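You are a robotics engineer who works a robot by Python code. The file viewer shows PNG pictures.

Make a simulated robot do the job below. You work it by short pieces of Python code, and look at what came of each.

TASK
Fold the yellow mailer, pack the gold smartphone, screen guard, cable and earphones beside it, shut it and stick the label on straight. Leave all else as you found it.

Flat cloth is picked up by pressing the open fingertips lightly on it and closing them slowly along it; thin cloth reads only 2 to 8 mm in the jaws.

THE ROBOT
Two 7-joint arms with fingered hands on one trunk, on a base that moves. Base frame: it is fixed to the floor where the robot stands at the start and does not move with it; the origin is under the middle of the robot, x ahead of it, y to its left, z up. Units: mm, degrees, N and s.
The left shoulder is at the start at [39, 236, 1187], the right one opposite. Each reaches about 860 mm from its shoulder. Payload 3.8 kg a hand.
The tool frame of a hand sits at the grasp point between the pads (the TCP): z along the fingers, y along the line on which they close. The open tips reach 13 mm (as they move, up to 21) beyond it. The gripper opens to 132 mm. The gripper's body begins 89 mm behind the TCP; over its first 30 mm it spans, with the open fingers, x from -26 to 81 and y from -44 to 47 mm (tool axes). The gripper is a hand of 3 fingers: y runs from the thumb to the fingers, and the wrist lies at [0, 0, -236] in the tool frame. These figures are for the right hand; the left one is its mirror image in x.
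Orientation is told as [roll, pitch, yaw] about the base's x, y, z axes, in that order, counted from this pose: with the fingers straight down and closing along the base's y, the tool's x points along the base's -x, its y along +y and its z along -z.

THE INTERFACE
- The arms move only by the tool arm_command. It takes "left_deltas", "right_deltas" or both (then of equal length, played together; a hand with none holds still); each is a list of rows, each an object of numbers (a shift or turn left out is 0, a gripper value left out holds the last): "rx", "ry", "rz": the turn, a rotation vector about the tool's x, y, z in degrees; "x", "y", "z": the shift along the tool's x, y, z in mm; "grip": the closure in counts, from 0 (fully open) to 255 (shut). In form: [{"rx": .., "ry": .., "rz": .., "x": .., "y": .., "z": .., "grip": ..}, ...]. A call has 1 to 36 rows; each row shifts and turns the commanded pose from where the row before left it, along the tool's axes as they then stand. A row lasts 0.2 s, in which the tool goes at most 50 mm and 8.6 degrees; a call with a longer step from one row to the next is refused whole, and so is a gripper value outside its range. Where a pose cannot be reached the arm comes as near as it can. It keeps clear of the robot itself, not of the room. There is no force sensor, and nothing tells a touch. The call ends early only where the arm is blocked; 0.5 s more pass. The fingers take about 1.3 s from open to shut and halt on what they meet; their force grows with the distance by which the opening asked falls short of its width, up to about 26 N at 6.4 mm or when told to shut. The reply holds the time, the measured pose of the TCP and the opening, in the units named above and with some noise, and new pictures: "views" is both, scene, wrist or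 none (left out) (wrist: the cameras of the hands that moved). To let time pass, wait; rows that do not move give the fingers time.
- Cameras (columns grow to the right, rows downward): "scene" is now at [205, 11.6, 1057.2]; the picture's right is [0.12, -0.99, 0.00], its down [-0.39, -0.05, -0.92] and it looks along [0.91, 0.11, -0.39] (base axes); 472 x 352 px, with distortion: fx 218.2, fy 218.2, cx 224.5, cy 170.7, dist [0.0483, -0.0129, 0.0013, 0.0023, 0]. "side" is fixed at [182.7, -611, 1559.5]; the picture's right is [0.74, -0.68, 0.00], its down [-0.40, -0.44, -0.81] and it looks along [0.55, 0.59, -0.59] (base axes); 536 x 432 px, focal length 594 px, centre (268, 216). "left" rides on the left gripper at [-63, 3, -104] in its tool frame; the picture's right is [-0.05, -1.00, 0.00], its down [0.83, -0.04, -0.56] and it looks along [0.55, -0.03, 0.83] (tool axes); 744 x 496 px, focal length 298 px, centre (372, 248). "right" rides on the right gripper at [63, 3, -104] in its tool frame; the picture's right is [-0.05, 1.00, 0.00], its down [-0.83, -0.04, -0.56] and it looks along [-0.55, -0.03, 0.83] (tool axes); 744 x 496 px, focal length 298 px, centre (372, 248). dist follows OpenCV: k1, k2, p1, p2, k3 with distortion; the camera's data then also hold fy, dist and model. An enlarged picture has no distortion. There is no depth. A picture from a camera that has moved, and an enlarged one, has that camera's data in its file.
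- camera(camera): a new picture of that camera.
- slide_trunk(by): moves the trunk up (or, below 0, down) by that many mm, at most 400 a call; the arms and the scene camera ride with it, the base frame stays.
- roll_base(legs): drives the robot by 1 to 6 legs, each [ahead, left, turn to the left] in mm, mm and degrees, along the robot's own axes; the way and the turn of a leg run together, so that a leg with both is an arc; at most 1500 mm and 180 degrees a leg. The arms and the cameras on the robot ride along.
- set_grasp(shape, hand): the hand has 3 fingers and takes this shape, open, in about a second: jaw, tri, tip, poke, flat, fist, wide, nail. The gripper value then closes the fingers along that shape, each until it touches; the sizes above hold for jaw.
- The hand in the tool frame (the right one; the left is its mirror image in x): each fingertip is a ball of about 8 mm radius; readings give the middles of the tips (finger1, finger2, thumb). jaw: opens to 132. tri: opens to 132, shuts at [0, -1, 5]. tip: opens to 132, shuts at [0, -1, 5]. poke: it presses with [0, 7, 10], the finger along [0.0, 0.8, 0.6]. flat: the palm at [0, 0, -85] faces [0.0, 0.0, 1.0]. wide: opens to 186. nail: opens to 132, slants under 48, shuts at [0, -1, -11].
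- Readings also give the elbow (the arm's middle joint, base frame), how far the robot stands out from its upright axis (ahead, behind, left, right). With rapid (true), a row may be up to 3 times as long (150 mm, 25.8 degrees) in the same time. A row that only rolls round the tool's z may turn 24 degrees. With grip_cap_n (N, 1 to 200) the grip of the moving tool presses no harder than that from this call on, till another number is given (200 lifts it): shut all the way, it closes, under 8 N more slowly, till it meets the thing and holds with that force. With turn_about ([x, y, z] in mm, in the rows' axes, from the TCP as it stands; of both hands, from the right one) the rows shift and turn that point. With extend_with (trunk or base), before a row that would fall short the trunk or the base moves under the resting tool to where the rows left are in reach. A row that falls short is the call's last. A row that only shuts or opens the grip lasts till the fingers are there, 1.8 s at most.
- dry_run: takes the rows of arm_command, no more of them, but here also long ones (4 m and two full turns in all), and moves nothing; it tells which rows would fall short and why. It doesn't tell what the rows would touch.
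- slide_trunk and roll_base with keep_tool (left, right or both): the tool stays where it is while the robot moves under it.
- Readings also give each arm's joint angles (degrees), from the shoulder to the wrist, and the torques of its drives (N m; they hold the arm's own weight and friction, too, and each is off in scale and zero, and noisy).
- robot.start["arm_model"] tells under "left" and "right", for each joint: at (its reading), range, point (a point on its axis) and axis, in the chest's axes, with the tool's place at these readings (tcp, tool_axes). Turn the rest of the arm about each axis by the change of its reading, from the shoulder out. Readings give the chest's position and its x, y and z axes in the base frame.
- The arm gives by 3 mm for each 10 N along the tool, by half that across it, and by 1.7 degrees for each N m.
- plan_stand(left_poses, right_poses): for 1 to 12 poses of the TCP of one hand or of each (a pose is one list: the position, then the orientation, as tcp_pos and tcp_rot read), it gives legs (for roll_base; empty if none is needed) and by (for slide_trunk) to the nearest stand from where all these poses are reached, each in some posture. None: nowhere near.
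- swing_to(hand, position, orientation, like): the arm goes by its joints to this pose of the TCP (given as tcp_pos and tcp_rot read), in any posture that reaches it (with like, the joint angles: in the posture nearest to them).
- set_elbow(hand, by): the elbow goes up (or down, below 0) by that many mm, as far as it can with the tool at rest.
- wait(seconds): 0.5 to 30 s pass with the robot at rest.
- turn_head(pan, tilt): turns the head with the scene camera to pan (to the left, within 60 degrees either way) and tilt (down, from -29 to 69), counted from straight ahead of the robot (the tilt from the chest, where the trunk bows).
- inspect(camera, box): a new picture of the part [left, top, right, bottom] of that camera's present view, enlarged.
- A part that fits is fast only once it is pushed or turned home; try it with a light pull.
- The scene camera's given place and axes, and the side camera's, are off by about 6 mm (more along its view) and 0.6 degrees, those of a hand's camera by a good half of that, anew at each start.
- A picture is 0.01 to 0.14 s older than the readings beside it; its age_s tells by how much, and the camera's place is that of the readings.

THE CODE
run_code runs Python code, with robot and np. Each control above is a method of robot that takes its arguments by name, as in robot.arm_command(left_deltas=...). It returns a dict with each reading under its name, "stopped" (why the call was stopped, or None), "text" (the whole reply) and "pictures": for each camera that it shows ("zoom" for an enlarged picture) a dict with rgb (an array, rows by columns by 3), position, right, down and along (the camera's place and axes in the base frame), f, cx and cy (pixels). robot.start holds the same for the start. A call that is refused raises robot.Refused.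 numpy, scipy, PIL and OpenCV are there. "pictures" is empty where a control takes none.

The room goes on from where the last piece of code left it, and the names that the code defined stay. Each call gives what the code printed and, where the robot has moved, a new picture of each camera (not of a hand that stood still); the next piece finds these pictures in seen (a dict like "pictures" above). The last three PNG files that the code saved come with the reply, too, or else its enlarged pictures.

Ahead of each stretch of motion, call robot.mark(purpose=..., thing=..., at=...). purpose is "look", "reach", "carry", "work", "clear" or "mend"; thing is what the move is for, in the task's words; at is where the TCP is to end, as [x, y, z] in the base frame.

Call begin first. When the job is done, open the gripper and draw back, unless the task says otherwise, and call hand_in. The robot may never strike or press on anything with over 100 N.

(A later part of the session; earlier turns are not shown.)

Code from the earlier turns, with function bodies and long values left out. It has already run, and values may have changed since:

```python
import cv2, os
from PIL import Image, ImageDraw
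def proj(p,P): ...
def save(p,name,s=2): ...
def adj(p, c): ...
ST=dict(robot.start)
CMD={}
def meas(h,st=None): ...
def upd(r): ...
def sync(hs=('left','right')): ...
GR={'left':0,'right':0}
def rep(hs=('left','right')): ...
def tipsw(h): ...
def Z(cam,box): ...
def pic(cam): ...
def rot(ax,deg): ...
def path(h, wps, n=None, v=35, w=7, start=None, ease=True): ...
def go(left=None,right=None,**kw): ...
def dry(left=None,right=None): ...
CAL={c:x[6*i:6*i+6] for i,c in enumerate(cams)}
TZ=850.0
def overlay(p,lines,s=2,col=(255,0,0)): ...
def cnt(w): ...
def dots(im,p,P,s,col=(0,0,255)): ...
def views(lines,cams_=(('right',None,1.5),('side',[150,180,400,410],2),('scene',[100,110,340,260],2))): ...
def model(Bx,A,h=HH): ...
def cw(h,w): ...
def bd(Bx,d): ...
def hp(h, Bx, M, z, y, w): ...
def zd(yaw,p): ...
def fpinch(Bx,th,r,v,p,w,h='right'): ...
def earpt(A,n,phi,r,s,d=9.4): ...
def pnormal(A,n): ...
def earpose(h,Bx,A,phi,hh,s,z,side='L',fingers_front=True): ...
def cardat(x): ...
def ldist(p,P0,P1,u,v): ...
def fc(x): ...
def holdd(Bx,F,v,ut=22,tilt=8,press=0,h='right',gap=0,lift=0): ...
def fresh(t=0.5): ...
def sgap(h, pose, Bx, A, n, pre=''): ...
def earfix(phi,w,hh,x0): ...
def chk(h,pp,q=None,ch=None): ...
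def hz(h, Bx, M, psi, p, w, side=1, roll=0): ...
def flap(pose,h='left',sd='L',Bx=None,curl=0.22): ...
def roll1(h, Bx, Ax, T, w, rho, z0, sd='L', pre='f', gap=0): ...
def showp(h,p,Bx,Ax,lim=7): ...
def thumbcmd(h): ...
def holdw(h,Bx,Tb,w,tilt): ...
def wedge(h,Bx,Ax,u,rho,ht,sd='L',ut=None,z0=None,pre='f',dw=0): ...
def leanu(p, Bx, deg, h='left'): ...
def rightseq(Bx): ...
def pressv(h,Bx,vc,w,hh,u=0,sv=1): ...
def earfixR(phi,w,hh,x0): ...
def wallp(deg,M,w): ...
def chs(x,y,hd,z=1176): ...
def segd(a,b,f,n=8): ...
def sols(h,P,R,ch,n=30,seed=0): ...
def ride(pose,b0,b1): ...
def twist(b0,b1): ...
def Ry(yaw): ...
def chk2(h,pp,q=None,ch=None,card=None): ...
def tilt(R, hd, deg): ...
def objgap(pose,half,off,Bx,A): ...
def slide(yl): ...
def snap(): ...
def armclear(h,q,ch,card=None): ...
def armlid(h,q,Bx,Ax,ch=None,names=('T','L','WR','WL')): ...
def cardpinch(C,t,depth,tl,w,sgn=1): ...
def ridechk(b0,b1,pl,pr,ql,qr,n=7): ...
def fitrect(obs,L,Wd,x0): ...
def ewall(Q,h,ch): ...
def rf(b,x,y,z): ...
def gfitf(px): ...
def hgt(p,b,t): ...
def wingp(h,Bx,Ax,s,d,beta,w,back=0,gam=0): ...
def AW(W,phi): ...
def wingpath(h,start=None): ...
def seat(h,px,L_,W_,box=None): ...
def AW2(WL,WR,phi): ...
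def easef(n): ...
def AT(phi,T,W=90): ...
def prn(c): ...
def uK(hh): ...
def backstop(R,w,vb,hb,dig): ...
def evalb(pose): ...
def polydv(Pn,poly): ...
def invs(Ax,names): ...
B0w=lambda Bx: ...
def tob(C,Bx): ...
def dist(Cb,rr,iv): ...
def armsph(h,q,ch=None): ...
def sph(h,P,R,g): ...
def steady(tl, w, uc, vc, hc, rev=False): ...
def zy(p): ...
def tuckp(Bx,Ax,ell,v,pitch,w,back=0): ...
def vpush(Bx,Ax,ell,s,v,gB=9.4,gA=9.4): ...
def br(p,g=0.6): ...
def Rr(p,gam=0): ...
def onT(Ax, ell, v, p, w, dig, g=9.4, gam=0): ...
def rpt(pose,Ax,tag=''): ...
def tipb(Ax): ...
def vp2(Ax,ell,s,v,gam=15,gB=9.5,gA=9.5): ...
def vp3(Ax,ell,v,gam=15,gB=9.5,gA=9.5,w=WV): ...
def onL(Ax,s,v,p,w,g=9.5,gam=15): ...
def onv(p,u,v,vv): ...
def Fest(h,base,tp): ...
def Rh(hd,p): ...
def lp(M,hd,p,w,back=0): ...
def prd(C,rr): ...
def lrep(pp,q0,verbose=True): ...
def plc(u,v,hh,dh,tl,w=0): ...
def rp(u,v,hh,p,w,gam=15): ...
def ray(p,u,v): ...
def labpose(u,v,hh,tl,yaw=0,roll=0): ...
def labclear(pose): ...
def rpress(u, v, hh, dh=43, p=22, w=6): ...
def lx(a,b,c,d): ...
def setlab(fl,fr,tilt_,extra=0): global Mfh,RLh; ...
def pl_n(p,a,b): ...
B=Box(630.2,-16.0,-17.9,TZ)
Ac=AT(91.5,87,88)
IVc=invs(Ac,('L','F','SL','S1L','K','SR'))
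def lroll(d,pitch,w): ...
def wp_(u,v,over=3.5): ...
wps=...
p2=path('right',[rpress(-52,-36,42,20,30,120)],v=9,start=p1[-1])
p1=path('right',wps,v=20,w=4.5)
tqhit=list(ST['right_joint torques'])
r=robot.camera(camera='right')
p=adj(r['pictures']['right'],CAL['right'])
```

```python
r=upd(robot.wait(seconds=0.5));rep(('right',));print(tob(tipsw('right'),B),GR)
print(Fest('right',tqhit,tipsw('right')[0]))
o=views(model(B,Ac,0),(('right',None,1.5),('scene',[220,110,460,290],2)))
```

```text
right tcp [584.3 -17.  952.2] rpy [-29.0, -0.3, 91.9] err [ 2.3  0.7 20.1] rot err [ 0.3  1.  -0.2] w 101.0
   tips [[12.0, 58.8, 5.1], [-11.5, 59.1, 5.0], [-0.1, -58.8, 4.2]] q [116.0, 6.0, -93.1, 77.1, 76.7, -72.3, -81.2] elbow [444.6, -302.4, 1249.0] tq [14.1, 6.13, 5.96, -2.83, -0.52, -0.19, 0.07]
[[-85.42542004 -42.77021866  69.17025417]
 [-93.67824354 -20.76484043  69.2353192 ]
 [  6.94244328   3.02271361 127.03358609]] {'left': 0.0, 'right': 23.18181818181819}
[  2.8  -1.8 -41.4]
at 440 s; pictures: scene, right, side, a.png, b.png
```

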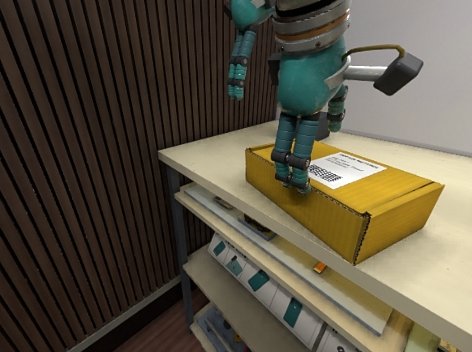

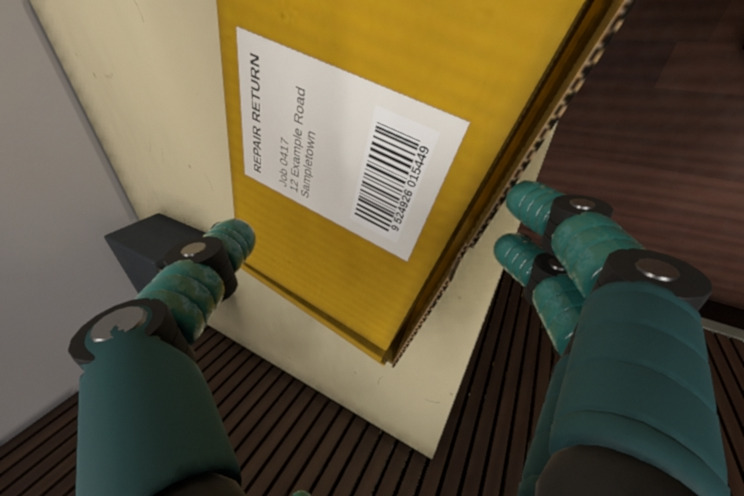

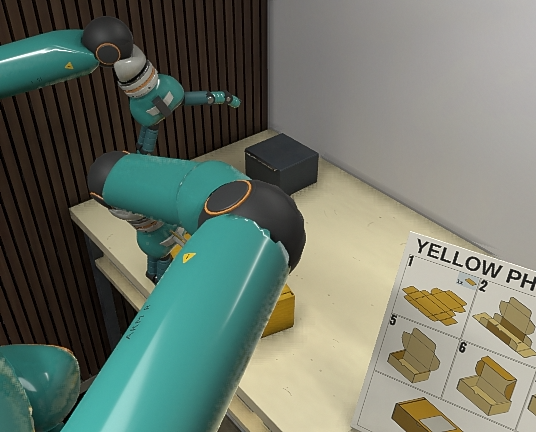

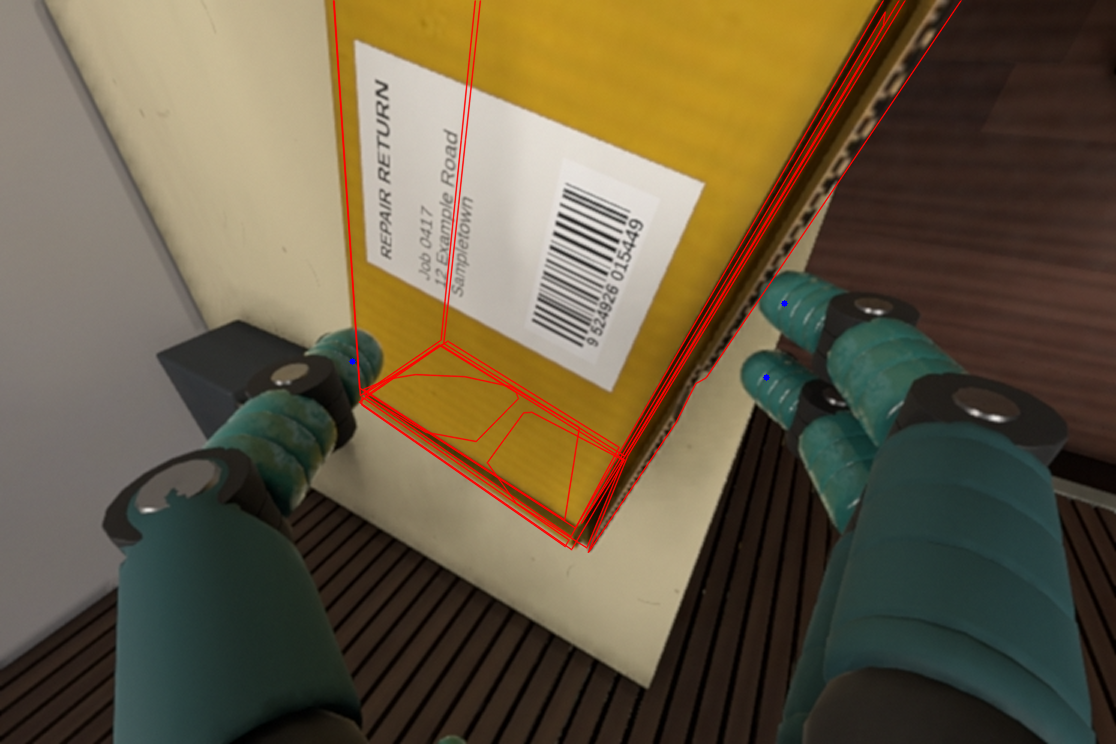

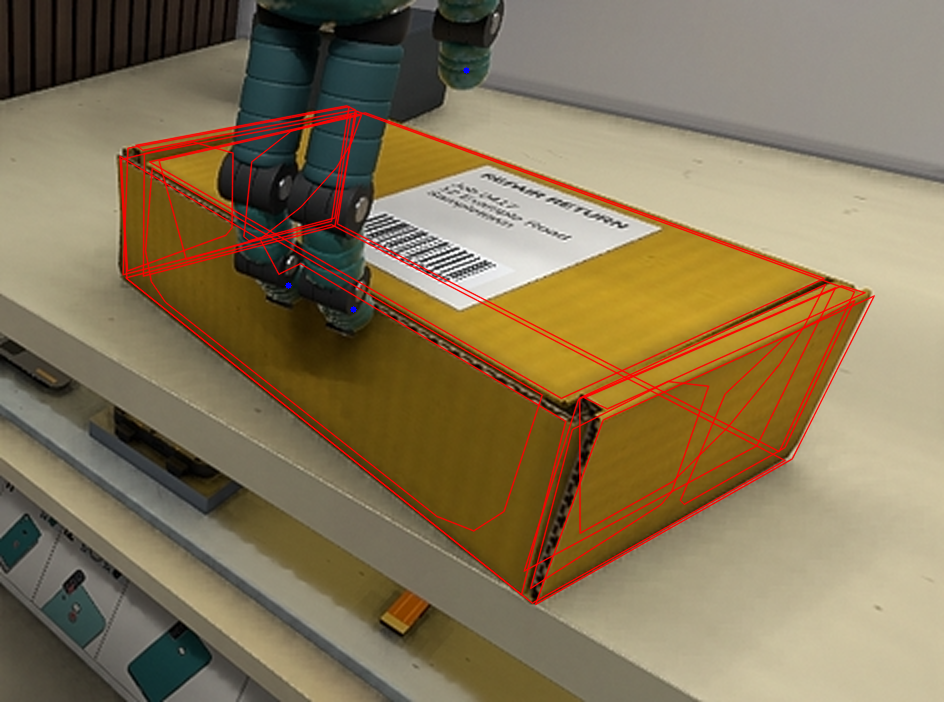

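```python
sync(('right',));GR['right']=cw('right',101)
g120=cw('right',120)
a=rpress(-99,-33,66,20,30,101);b=rpress(-100,-34,49,20,30,101)
p1=path('right',[(a[0],a[1],g120),(b[0],b[1],g120)],v=9)
for g_ in (cw('right',101),g120):
    print([round(dist(tob(sph('right',P,R,g_)[0],B),sph('right',P,R,g_)[1],IVc).min()) for P,R,g in p1])
robot.mark(purpose='mend',thing='yellow mailer',at=[float(x) for x in p1[-1][0]])
r=go(right=p1)
print(tob(tipsw('right'),B));tq0=list(ST['right_joint torques'])
Pm,Rm=meas('right')
if np.linalg.norm(Pm-CMD['right'][0])<4 and ST['right_width']>110:
    p2=path('right',[rpress(-54,-36,43,20,30,120)],v=9)
    robot.mark(purpose='work',thing='yellow mailer',at=[float(x) for x in p2[-1][0]])
    r=go(right=p2)
    print(tob(tipsw('right'),B),Fest('right',tq0,tipsw('right')[0]))
o=views(model(B,Ac,0),(('right',None,1.5),('scene',[220,110,460,290],2)))
```

```text
[5, 8, 10, 10]
[13, 16, 18, 19]
right tcp [573.4 -14.1 932.1] rpy [-30.0, 0.0, 91.8] err [-0.   1.7 -0.3] rot err [ 0.   0.  -0.3] w 118.9
   tips [[12.8, 68.2, 5.0], [-12.4, 68.0, 5.3], [0.9, -69.4, 4.2]] q [114.8, 4.6, -94.8, 79.0, 73.8, -71.9, -77.2] elbow [443.9, -300.6, 1241.3] tq [14.17, 6.59, 5.98, -1.89, -0.45, -0.1, 0.14]
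[[-103.57205532  -46.76774586   43.66987298]
 [-111.76256777  -22.93373723   43.51006536]
 [   4.23035033    4.4709042   113.1626933 ]]
right tcp [624.4 -29.4 929. ] rpy [-29.8, -0.1, 91.9] err [-0.4  2.2 -2.1] rot err [ 0.1  0.2 -0.2] w 120.5
   tips [[12.8, 68.2, 5.0], [-12.4, 68.0, 5.3], [0.9, -69.4, 4.2]] q [112.0, 6.4, -95.1, 71.7, 74.0, -69.1, -86.0] elbow [452.1, -313.8, 1228.5] tq [15.59, 6.58, 5.74, -2.32, -0.69, -0.1, 0.14]
[[-50.43230025 -45.71983943  40.74526662]
 [-58.66500724 -21.9001237   40.6283143 ]
 [ 57.54891208   5.67535459 109.84376022]] [-0.5 -0.5 -1.6]
at 443 s; pictures: scene, right, side, a.png, b.png
```

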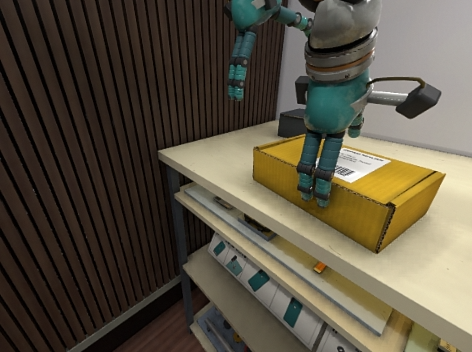

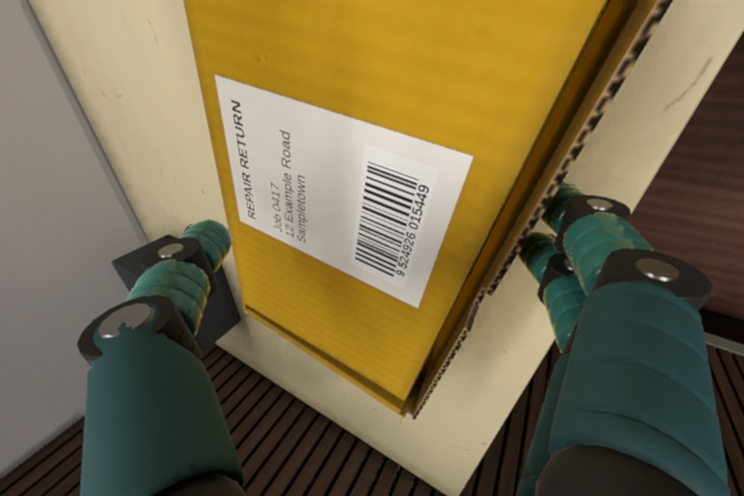

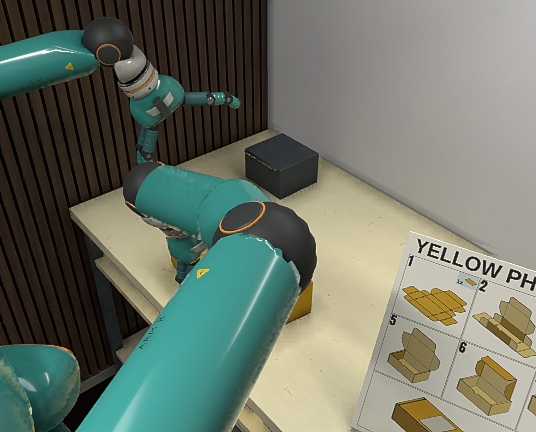

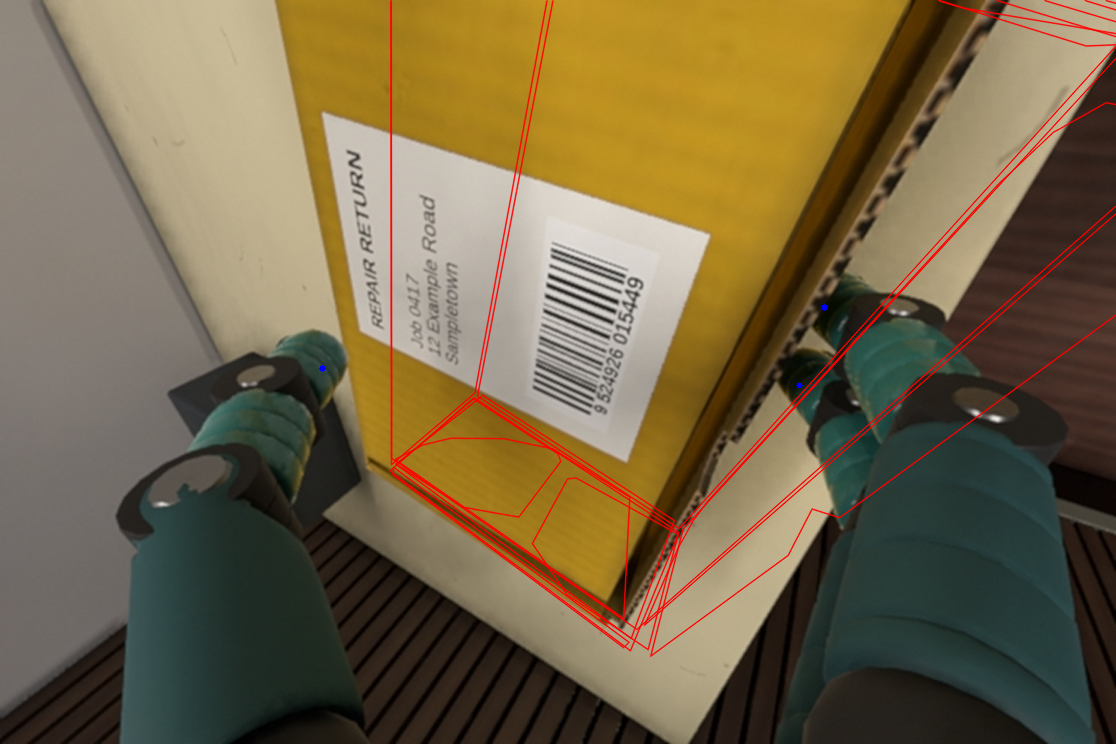

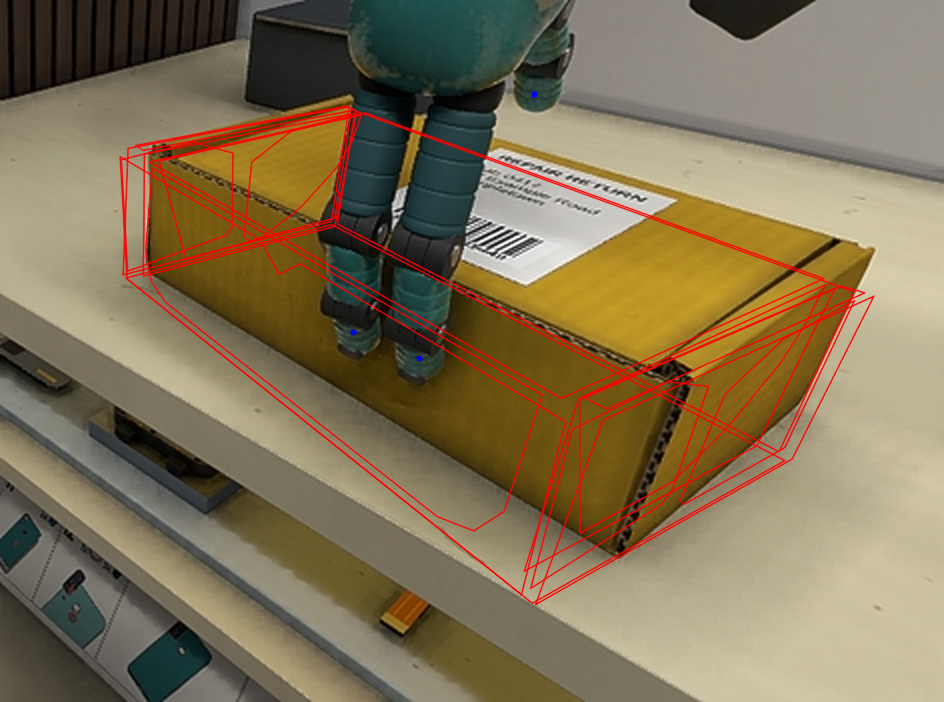

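```python
P0,R0=CMD['right']
wps=[(P0+B.R@np.array([-18,0,6.]),R0,10),(P0+B.R@np.array([-34,-8,55.]),R0,0),(np.array([585,-55,1065.]),Rh(0,26),0)]
pp=path('right',wps,v=24)
chk2('right',pp)
print([round(min(np.linalg.norm(sph('right',P,R,g)[0][:,None]-sph('left',*CMD['left'],0)[0][None],axis=2).min(),999)) for P,R,g in pp])
robot.mark(purpose='clear',thing='yellow mailer',at=[float(x) for x in pp[-1][0]])
r=go(right=pp)
pr=pic('right');save(pr,'a.png',1.5)
ps=Z('scene',[235,115,460,280]);save(ps,'b.png',2)
pl=pic('left');save(pl,'c.png',1.5)
```

```text
right n 8 err 0.0 margin (29, 2) arm-card [199, 199, 199, 199, 199, 199, 199, 199] q [123.  17. -85.  82.  87. -81. -88.] elbow [ 444. -350. 1312.]
[152, 155, 159, 162, 162, 162, 163, 166]
right tcp [ 586.4  -53.1 1064.5] rpy [-25.9, -0.1, 90.0] err [ 1.4  1.9 -0.5] rot err [0.1 0.1 0. ] w 131.4
   tips [[12.0, 73.4, 4.6], [-11.5, 73.6, 4.9], [-0.8, -74.4, 3.6]] q [123.3, 16.8, -85.2, 81.2, 87.8, -80.6, -88.3] elbow [441.6, -347.2, 1309.7] tq [15.02, 6.19, 5.89, -3.02, -0.46, -0.16, 0.19]
at 445 s; pictures: scene, right, side, a.png, b.png, c.png
```

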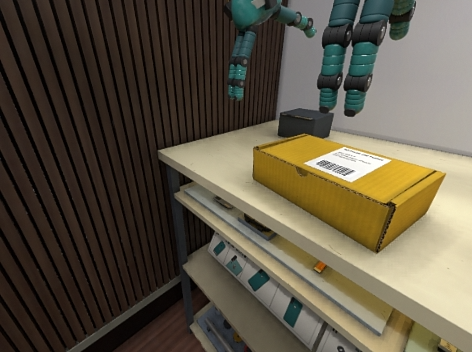

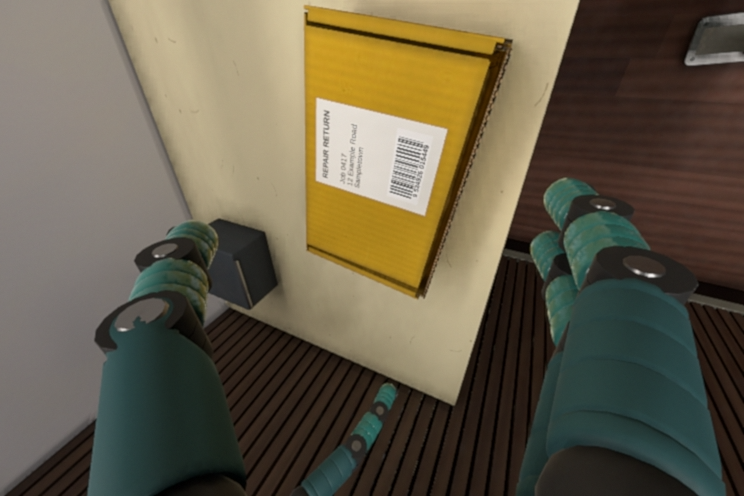

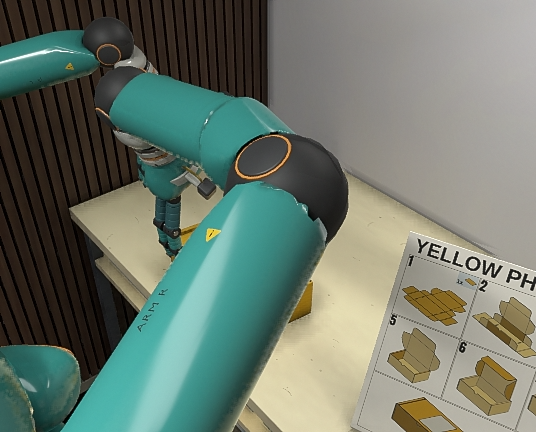

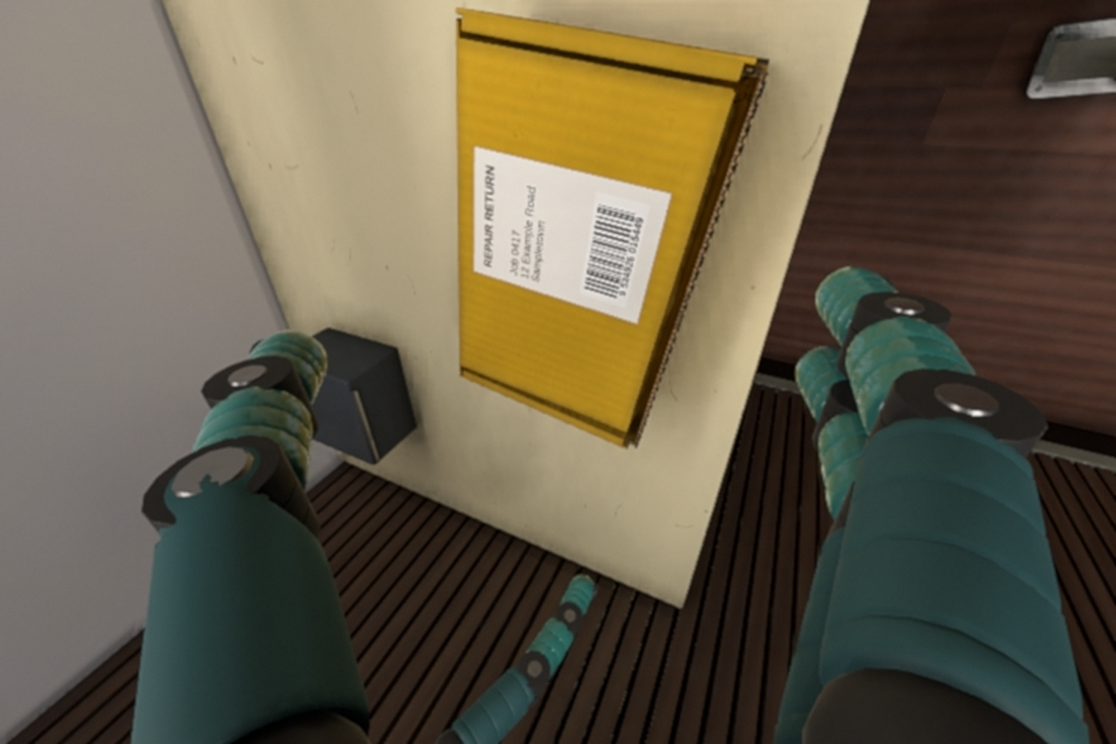

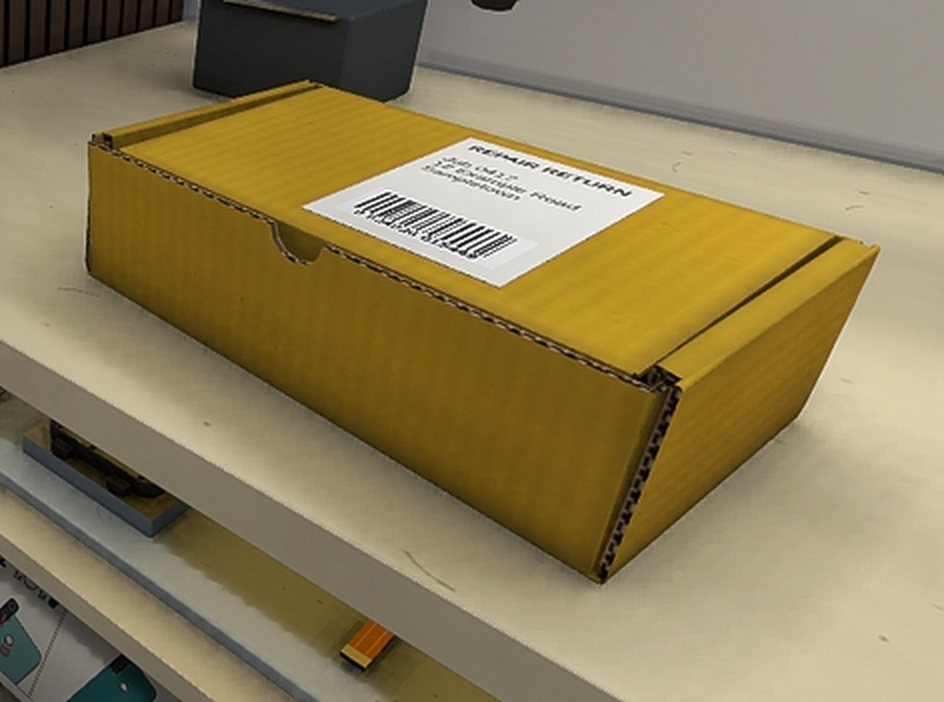

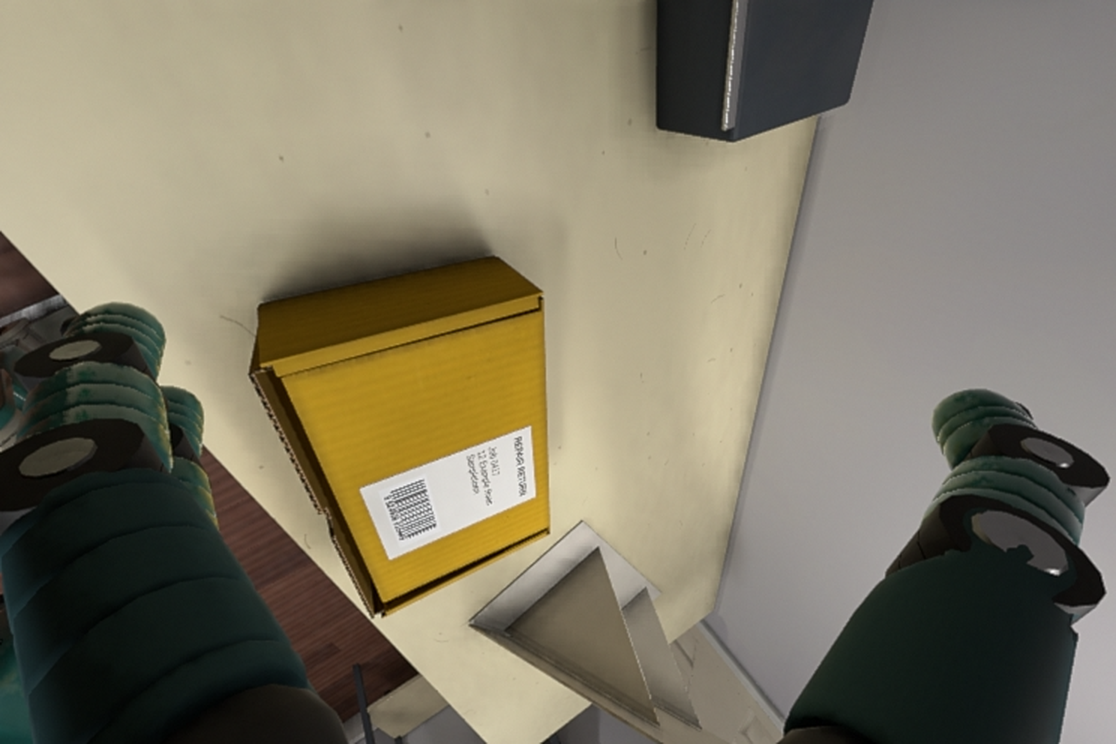

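```python
pz=Z('right',[280,0,540,310])
# rectified top view of the lid
s=4;yaw=-10.0;c0=np.array([657,-24.,TZ+70]);Rz=rot([0,0,1],yaw)
us=np.arange(100,-100,-1/s);vs=np.arange(140,-140,-1/s)
U,V=np.meshgrid(us,vs,indexing='ij');W=c0+U[...,None]*Rz[:,0]+V[...,None]*Rz[:,1]
uv=proj(pz,W.reshape(-1,3)).reshape(*U.shape,2).astype(np.float32)
im=cv2.remap(pz['rgb'],uv[...,0],uv[...,1],cv2.INTER_CUBIC);Image.fromarray(im).save('a.png')
hsv=cv2.cvtColor(im,cv2.COLOR_RGB2HSV)
yel=((hsv[...,1]>170)&(hsv[...,2]>90)).astype(np.uint8)
ys=[];
for x in range(200,920,10):
    k=np.nonzero(yel[:,x])[0]
    if len(k): ys.append((x,k[0]))
ys=np.array(ys);print('hinge edge angle',np.degrees(np.arctan(np.polyfit(ys[:,0],ys[:,1],1)[0])))
wh=((hsv[...,1]<22)&(hsv[...,2]>150)).astype(np.uint8);wh=cv2.morphologyEx(wh,cv2.MORPH_OPEN,np.ones((3,3)))
n,lab,st,ce=cv2.connectedComponentsWithStats(wh);i=1+st[1:,4].argmax()
rc=cv2.minAreaRect(np.argwhere(lab==i)[:,::-1].astype(np.float32));print('label',np.array(rc[1])/s,rc[2])
a=robot.start['pictures']['side']['rgb'];b=pic('side')['rgb']
Image.fromarray(np.hstack([a,b])).resize((1608,648)).save('b.png')
save(Z('scene',[355,180,415,255]),'c.png',1.5)
```

```text
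hinge edge angle 1.169133690174345
label [36. 67.] 90.0
at 445 s; pictures: a.png, b.png, c.png
```

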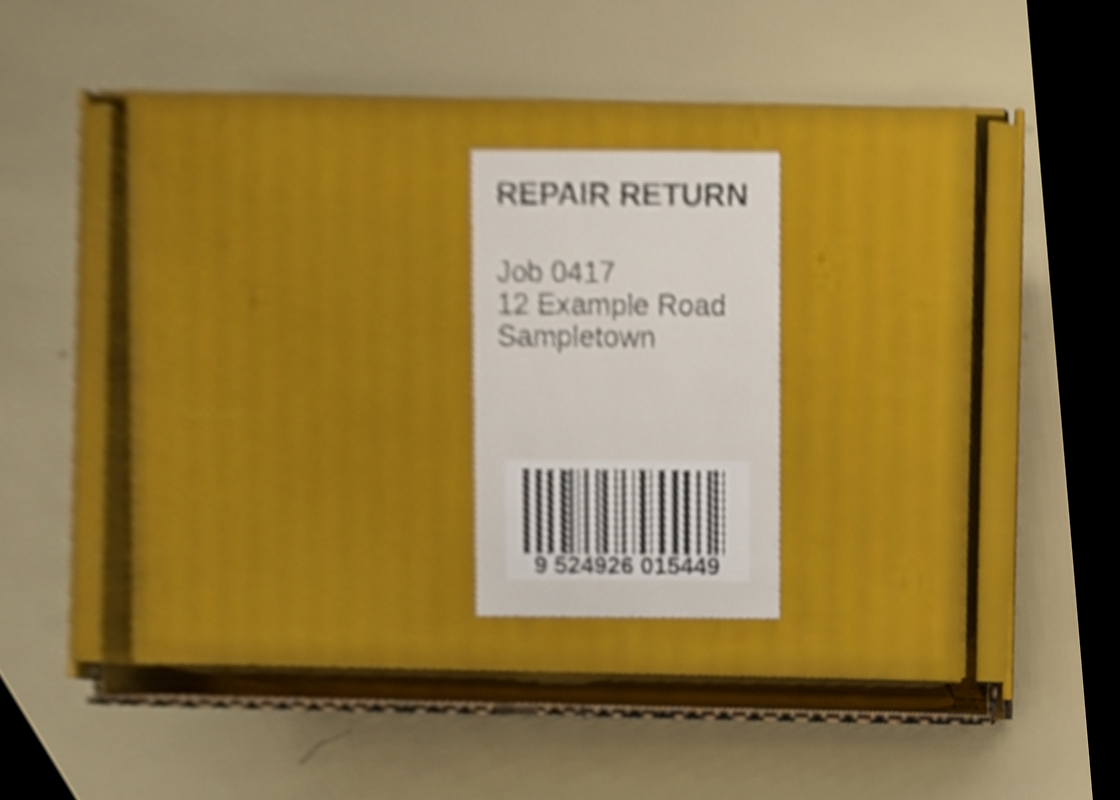

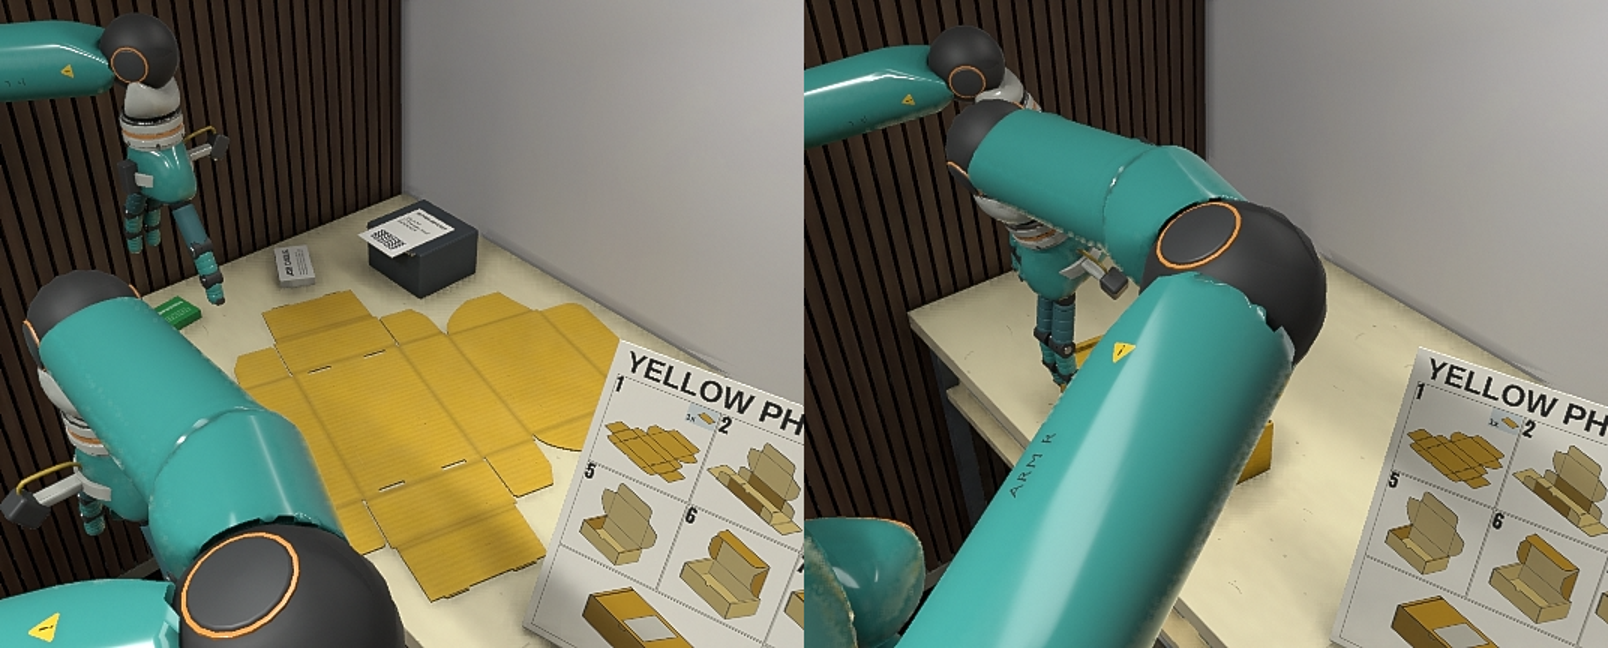

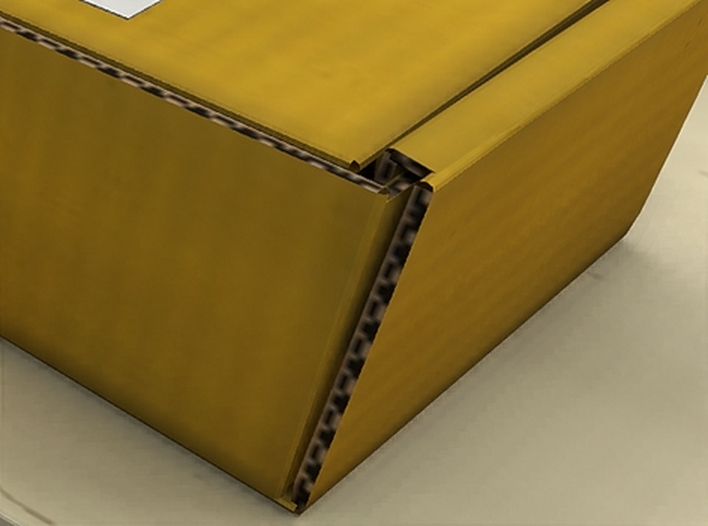

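Request:
hand_in()

```text
Handed in.
```

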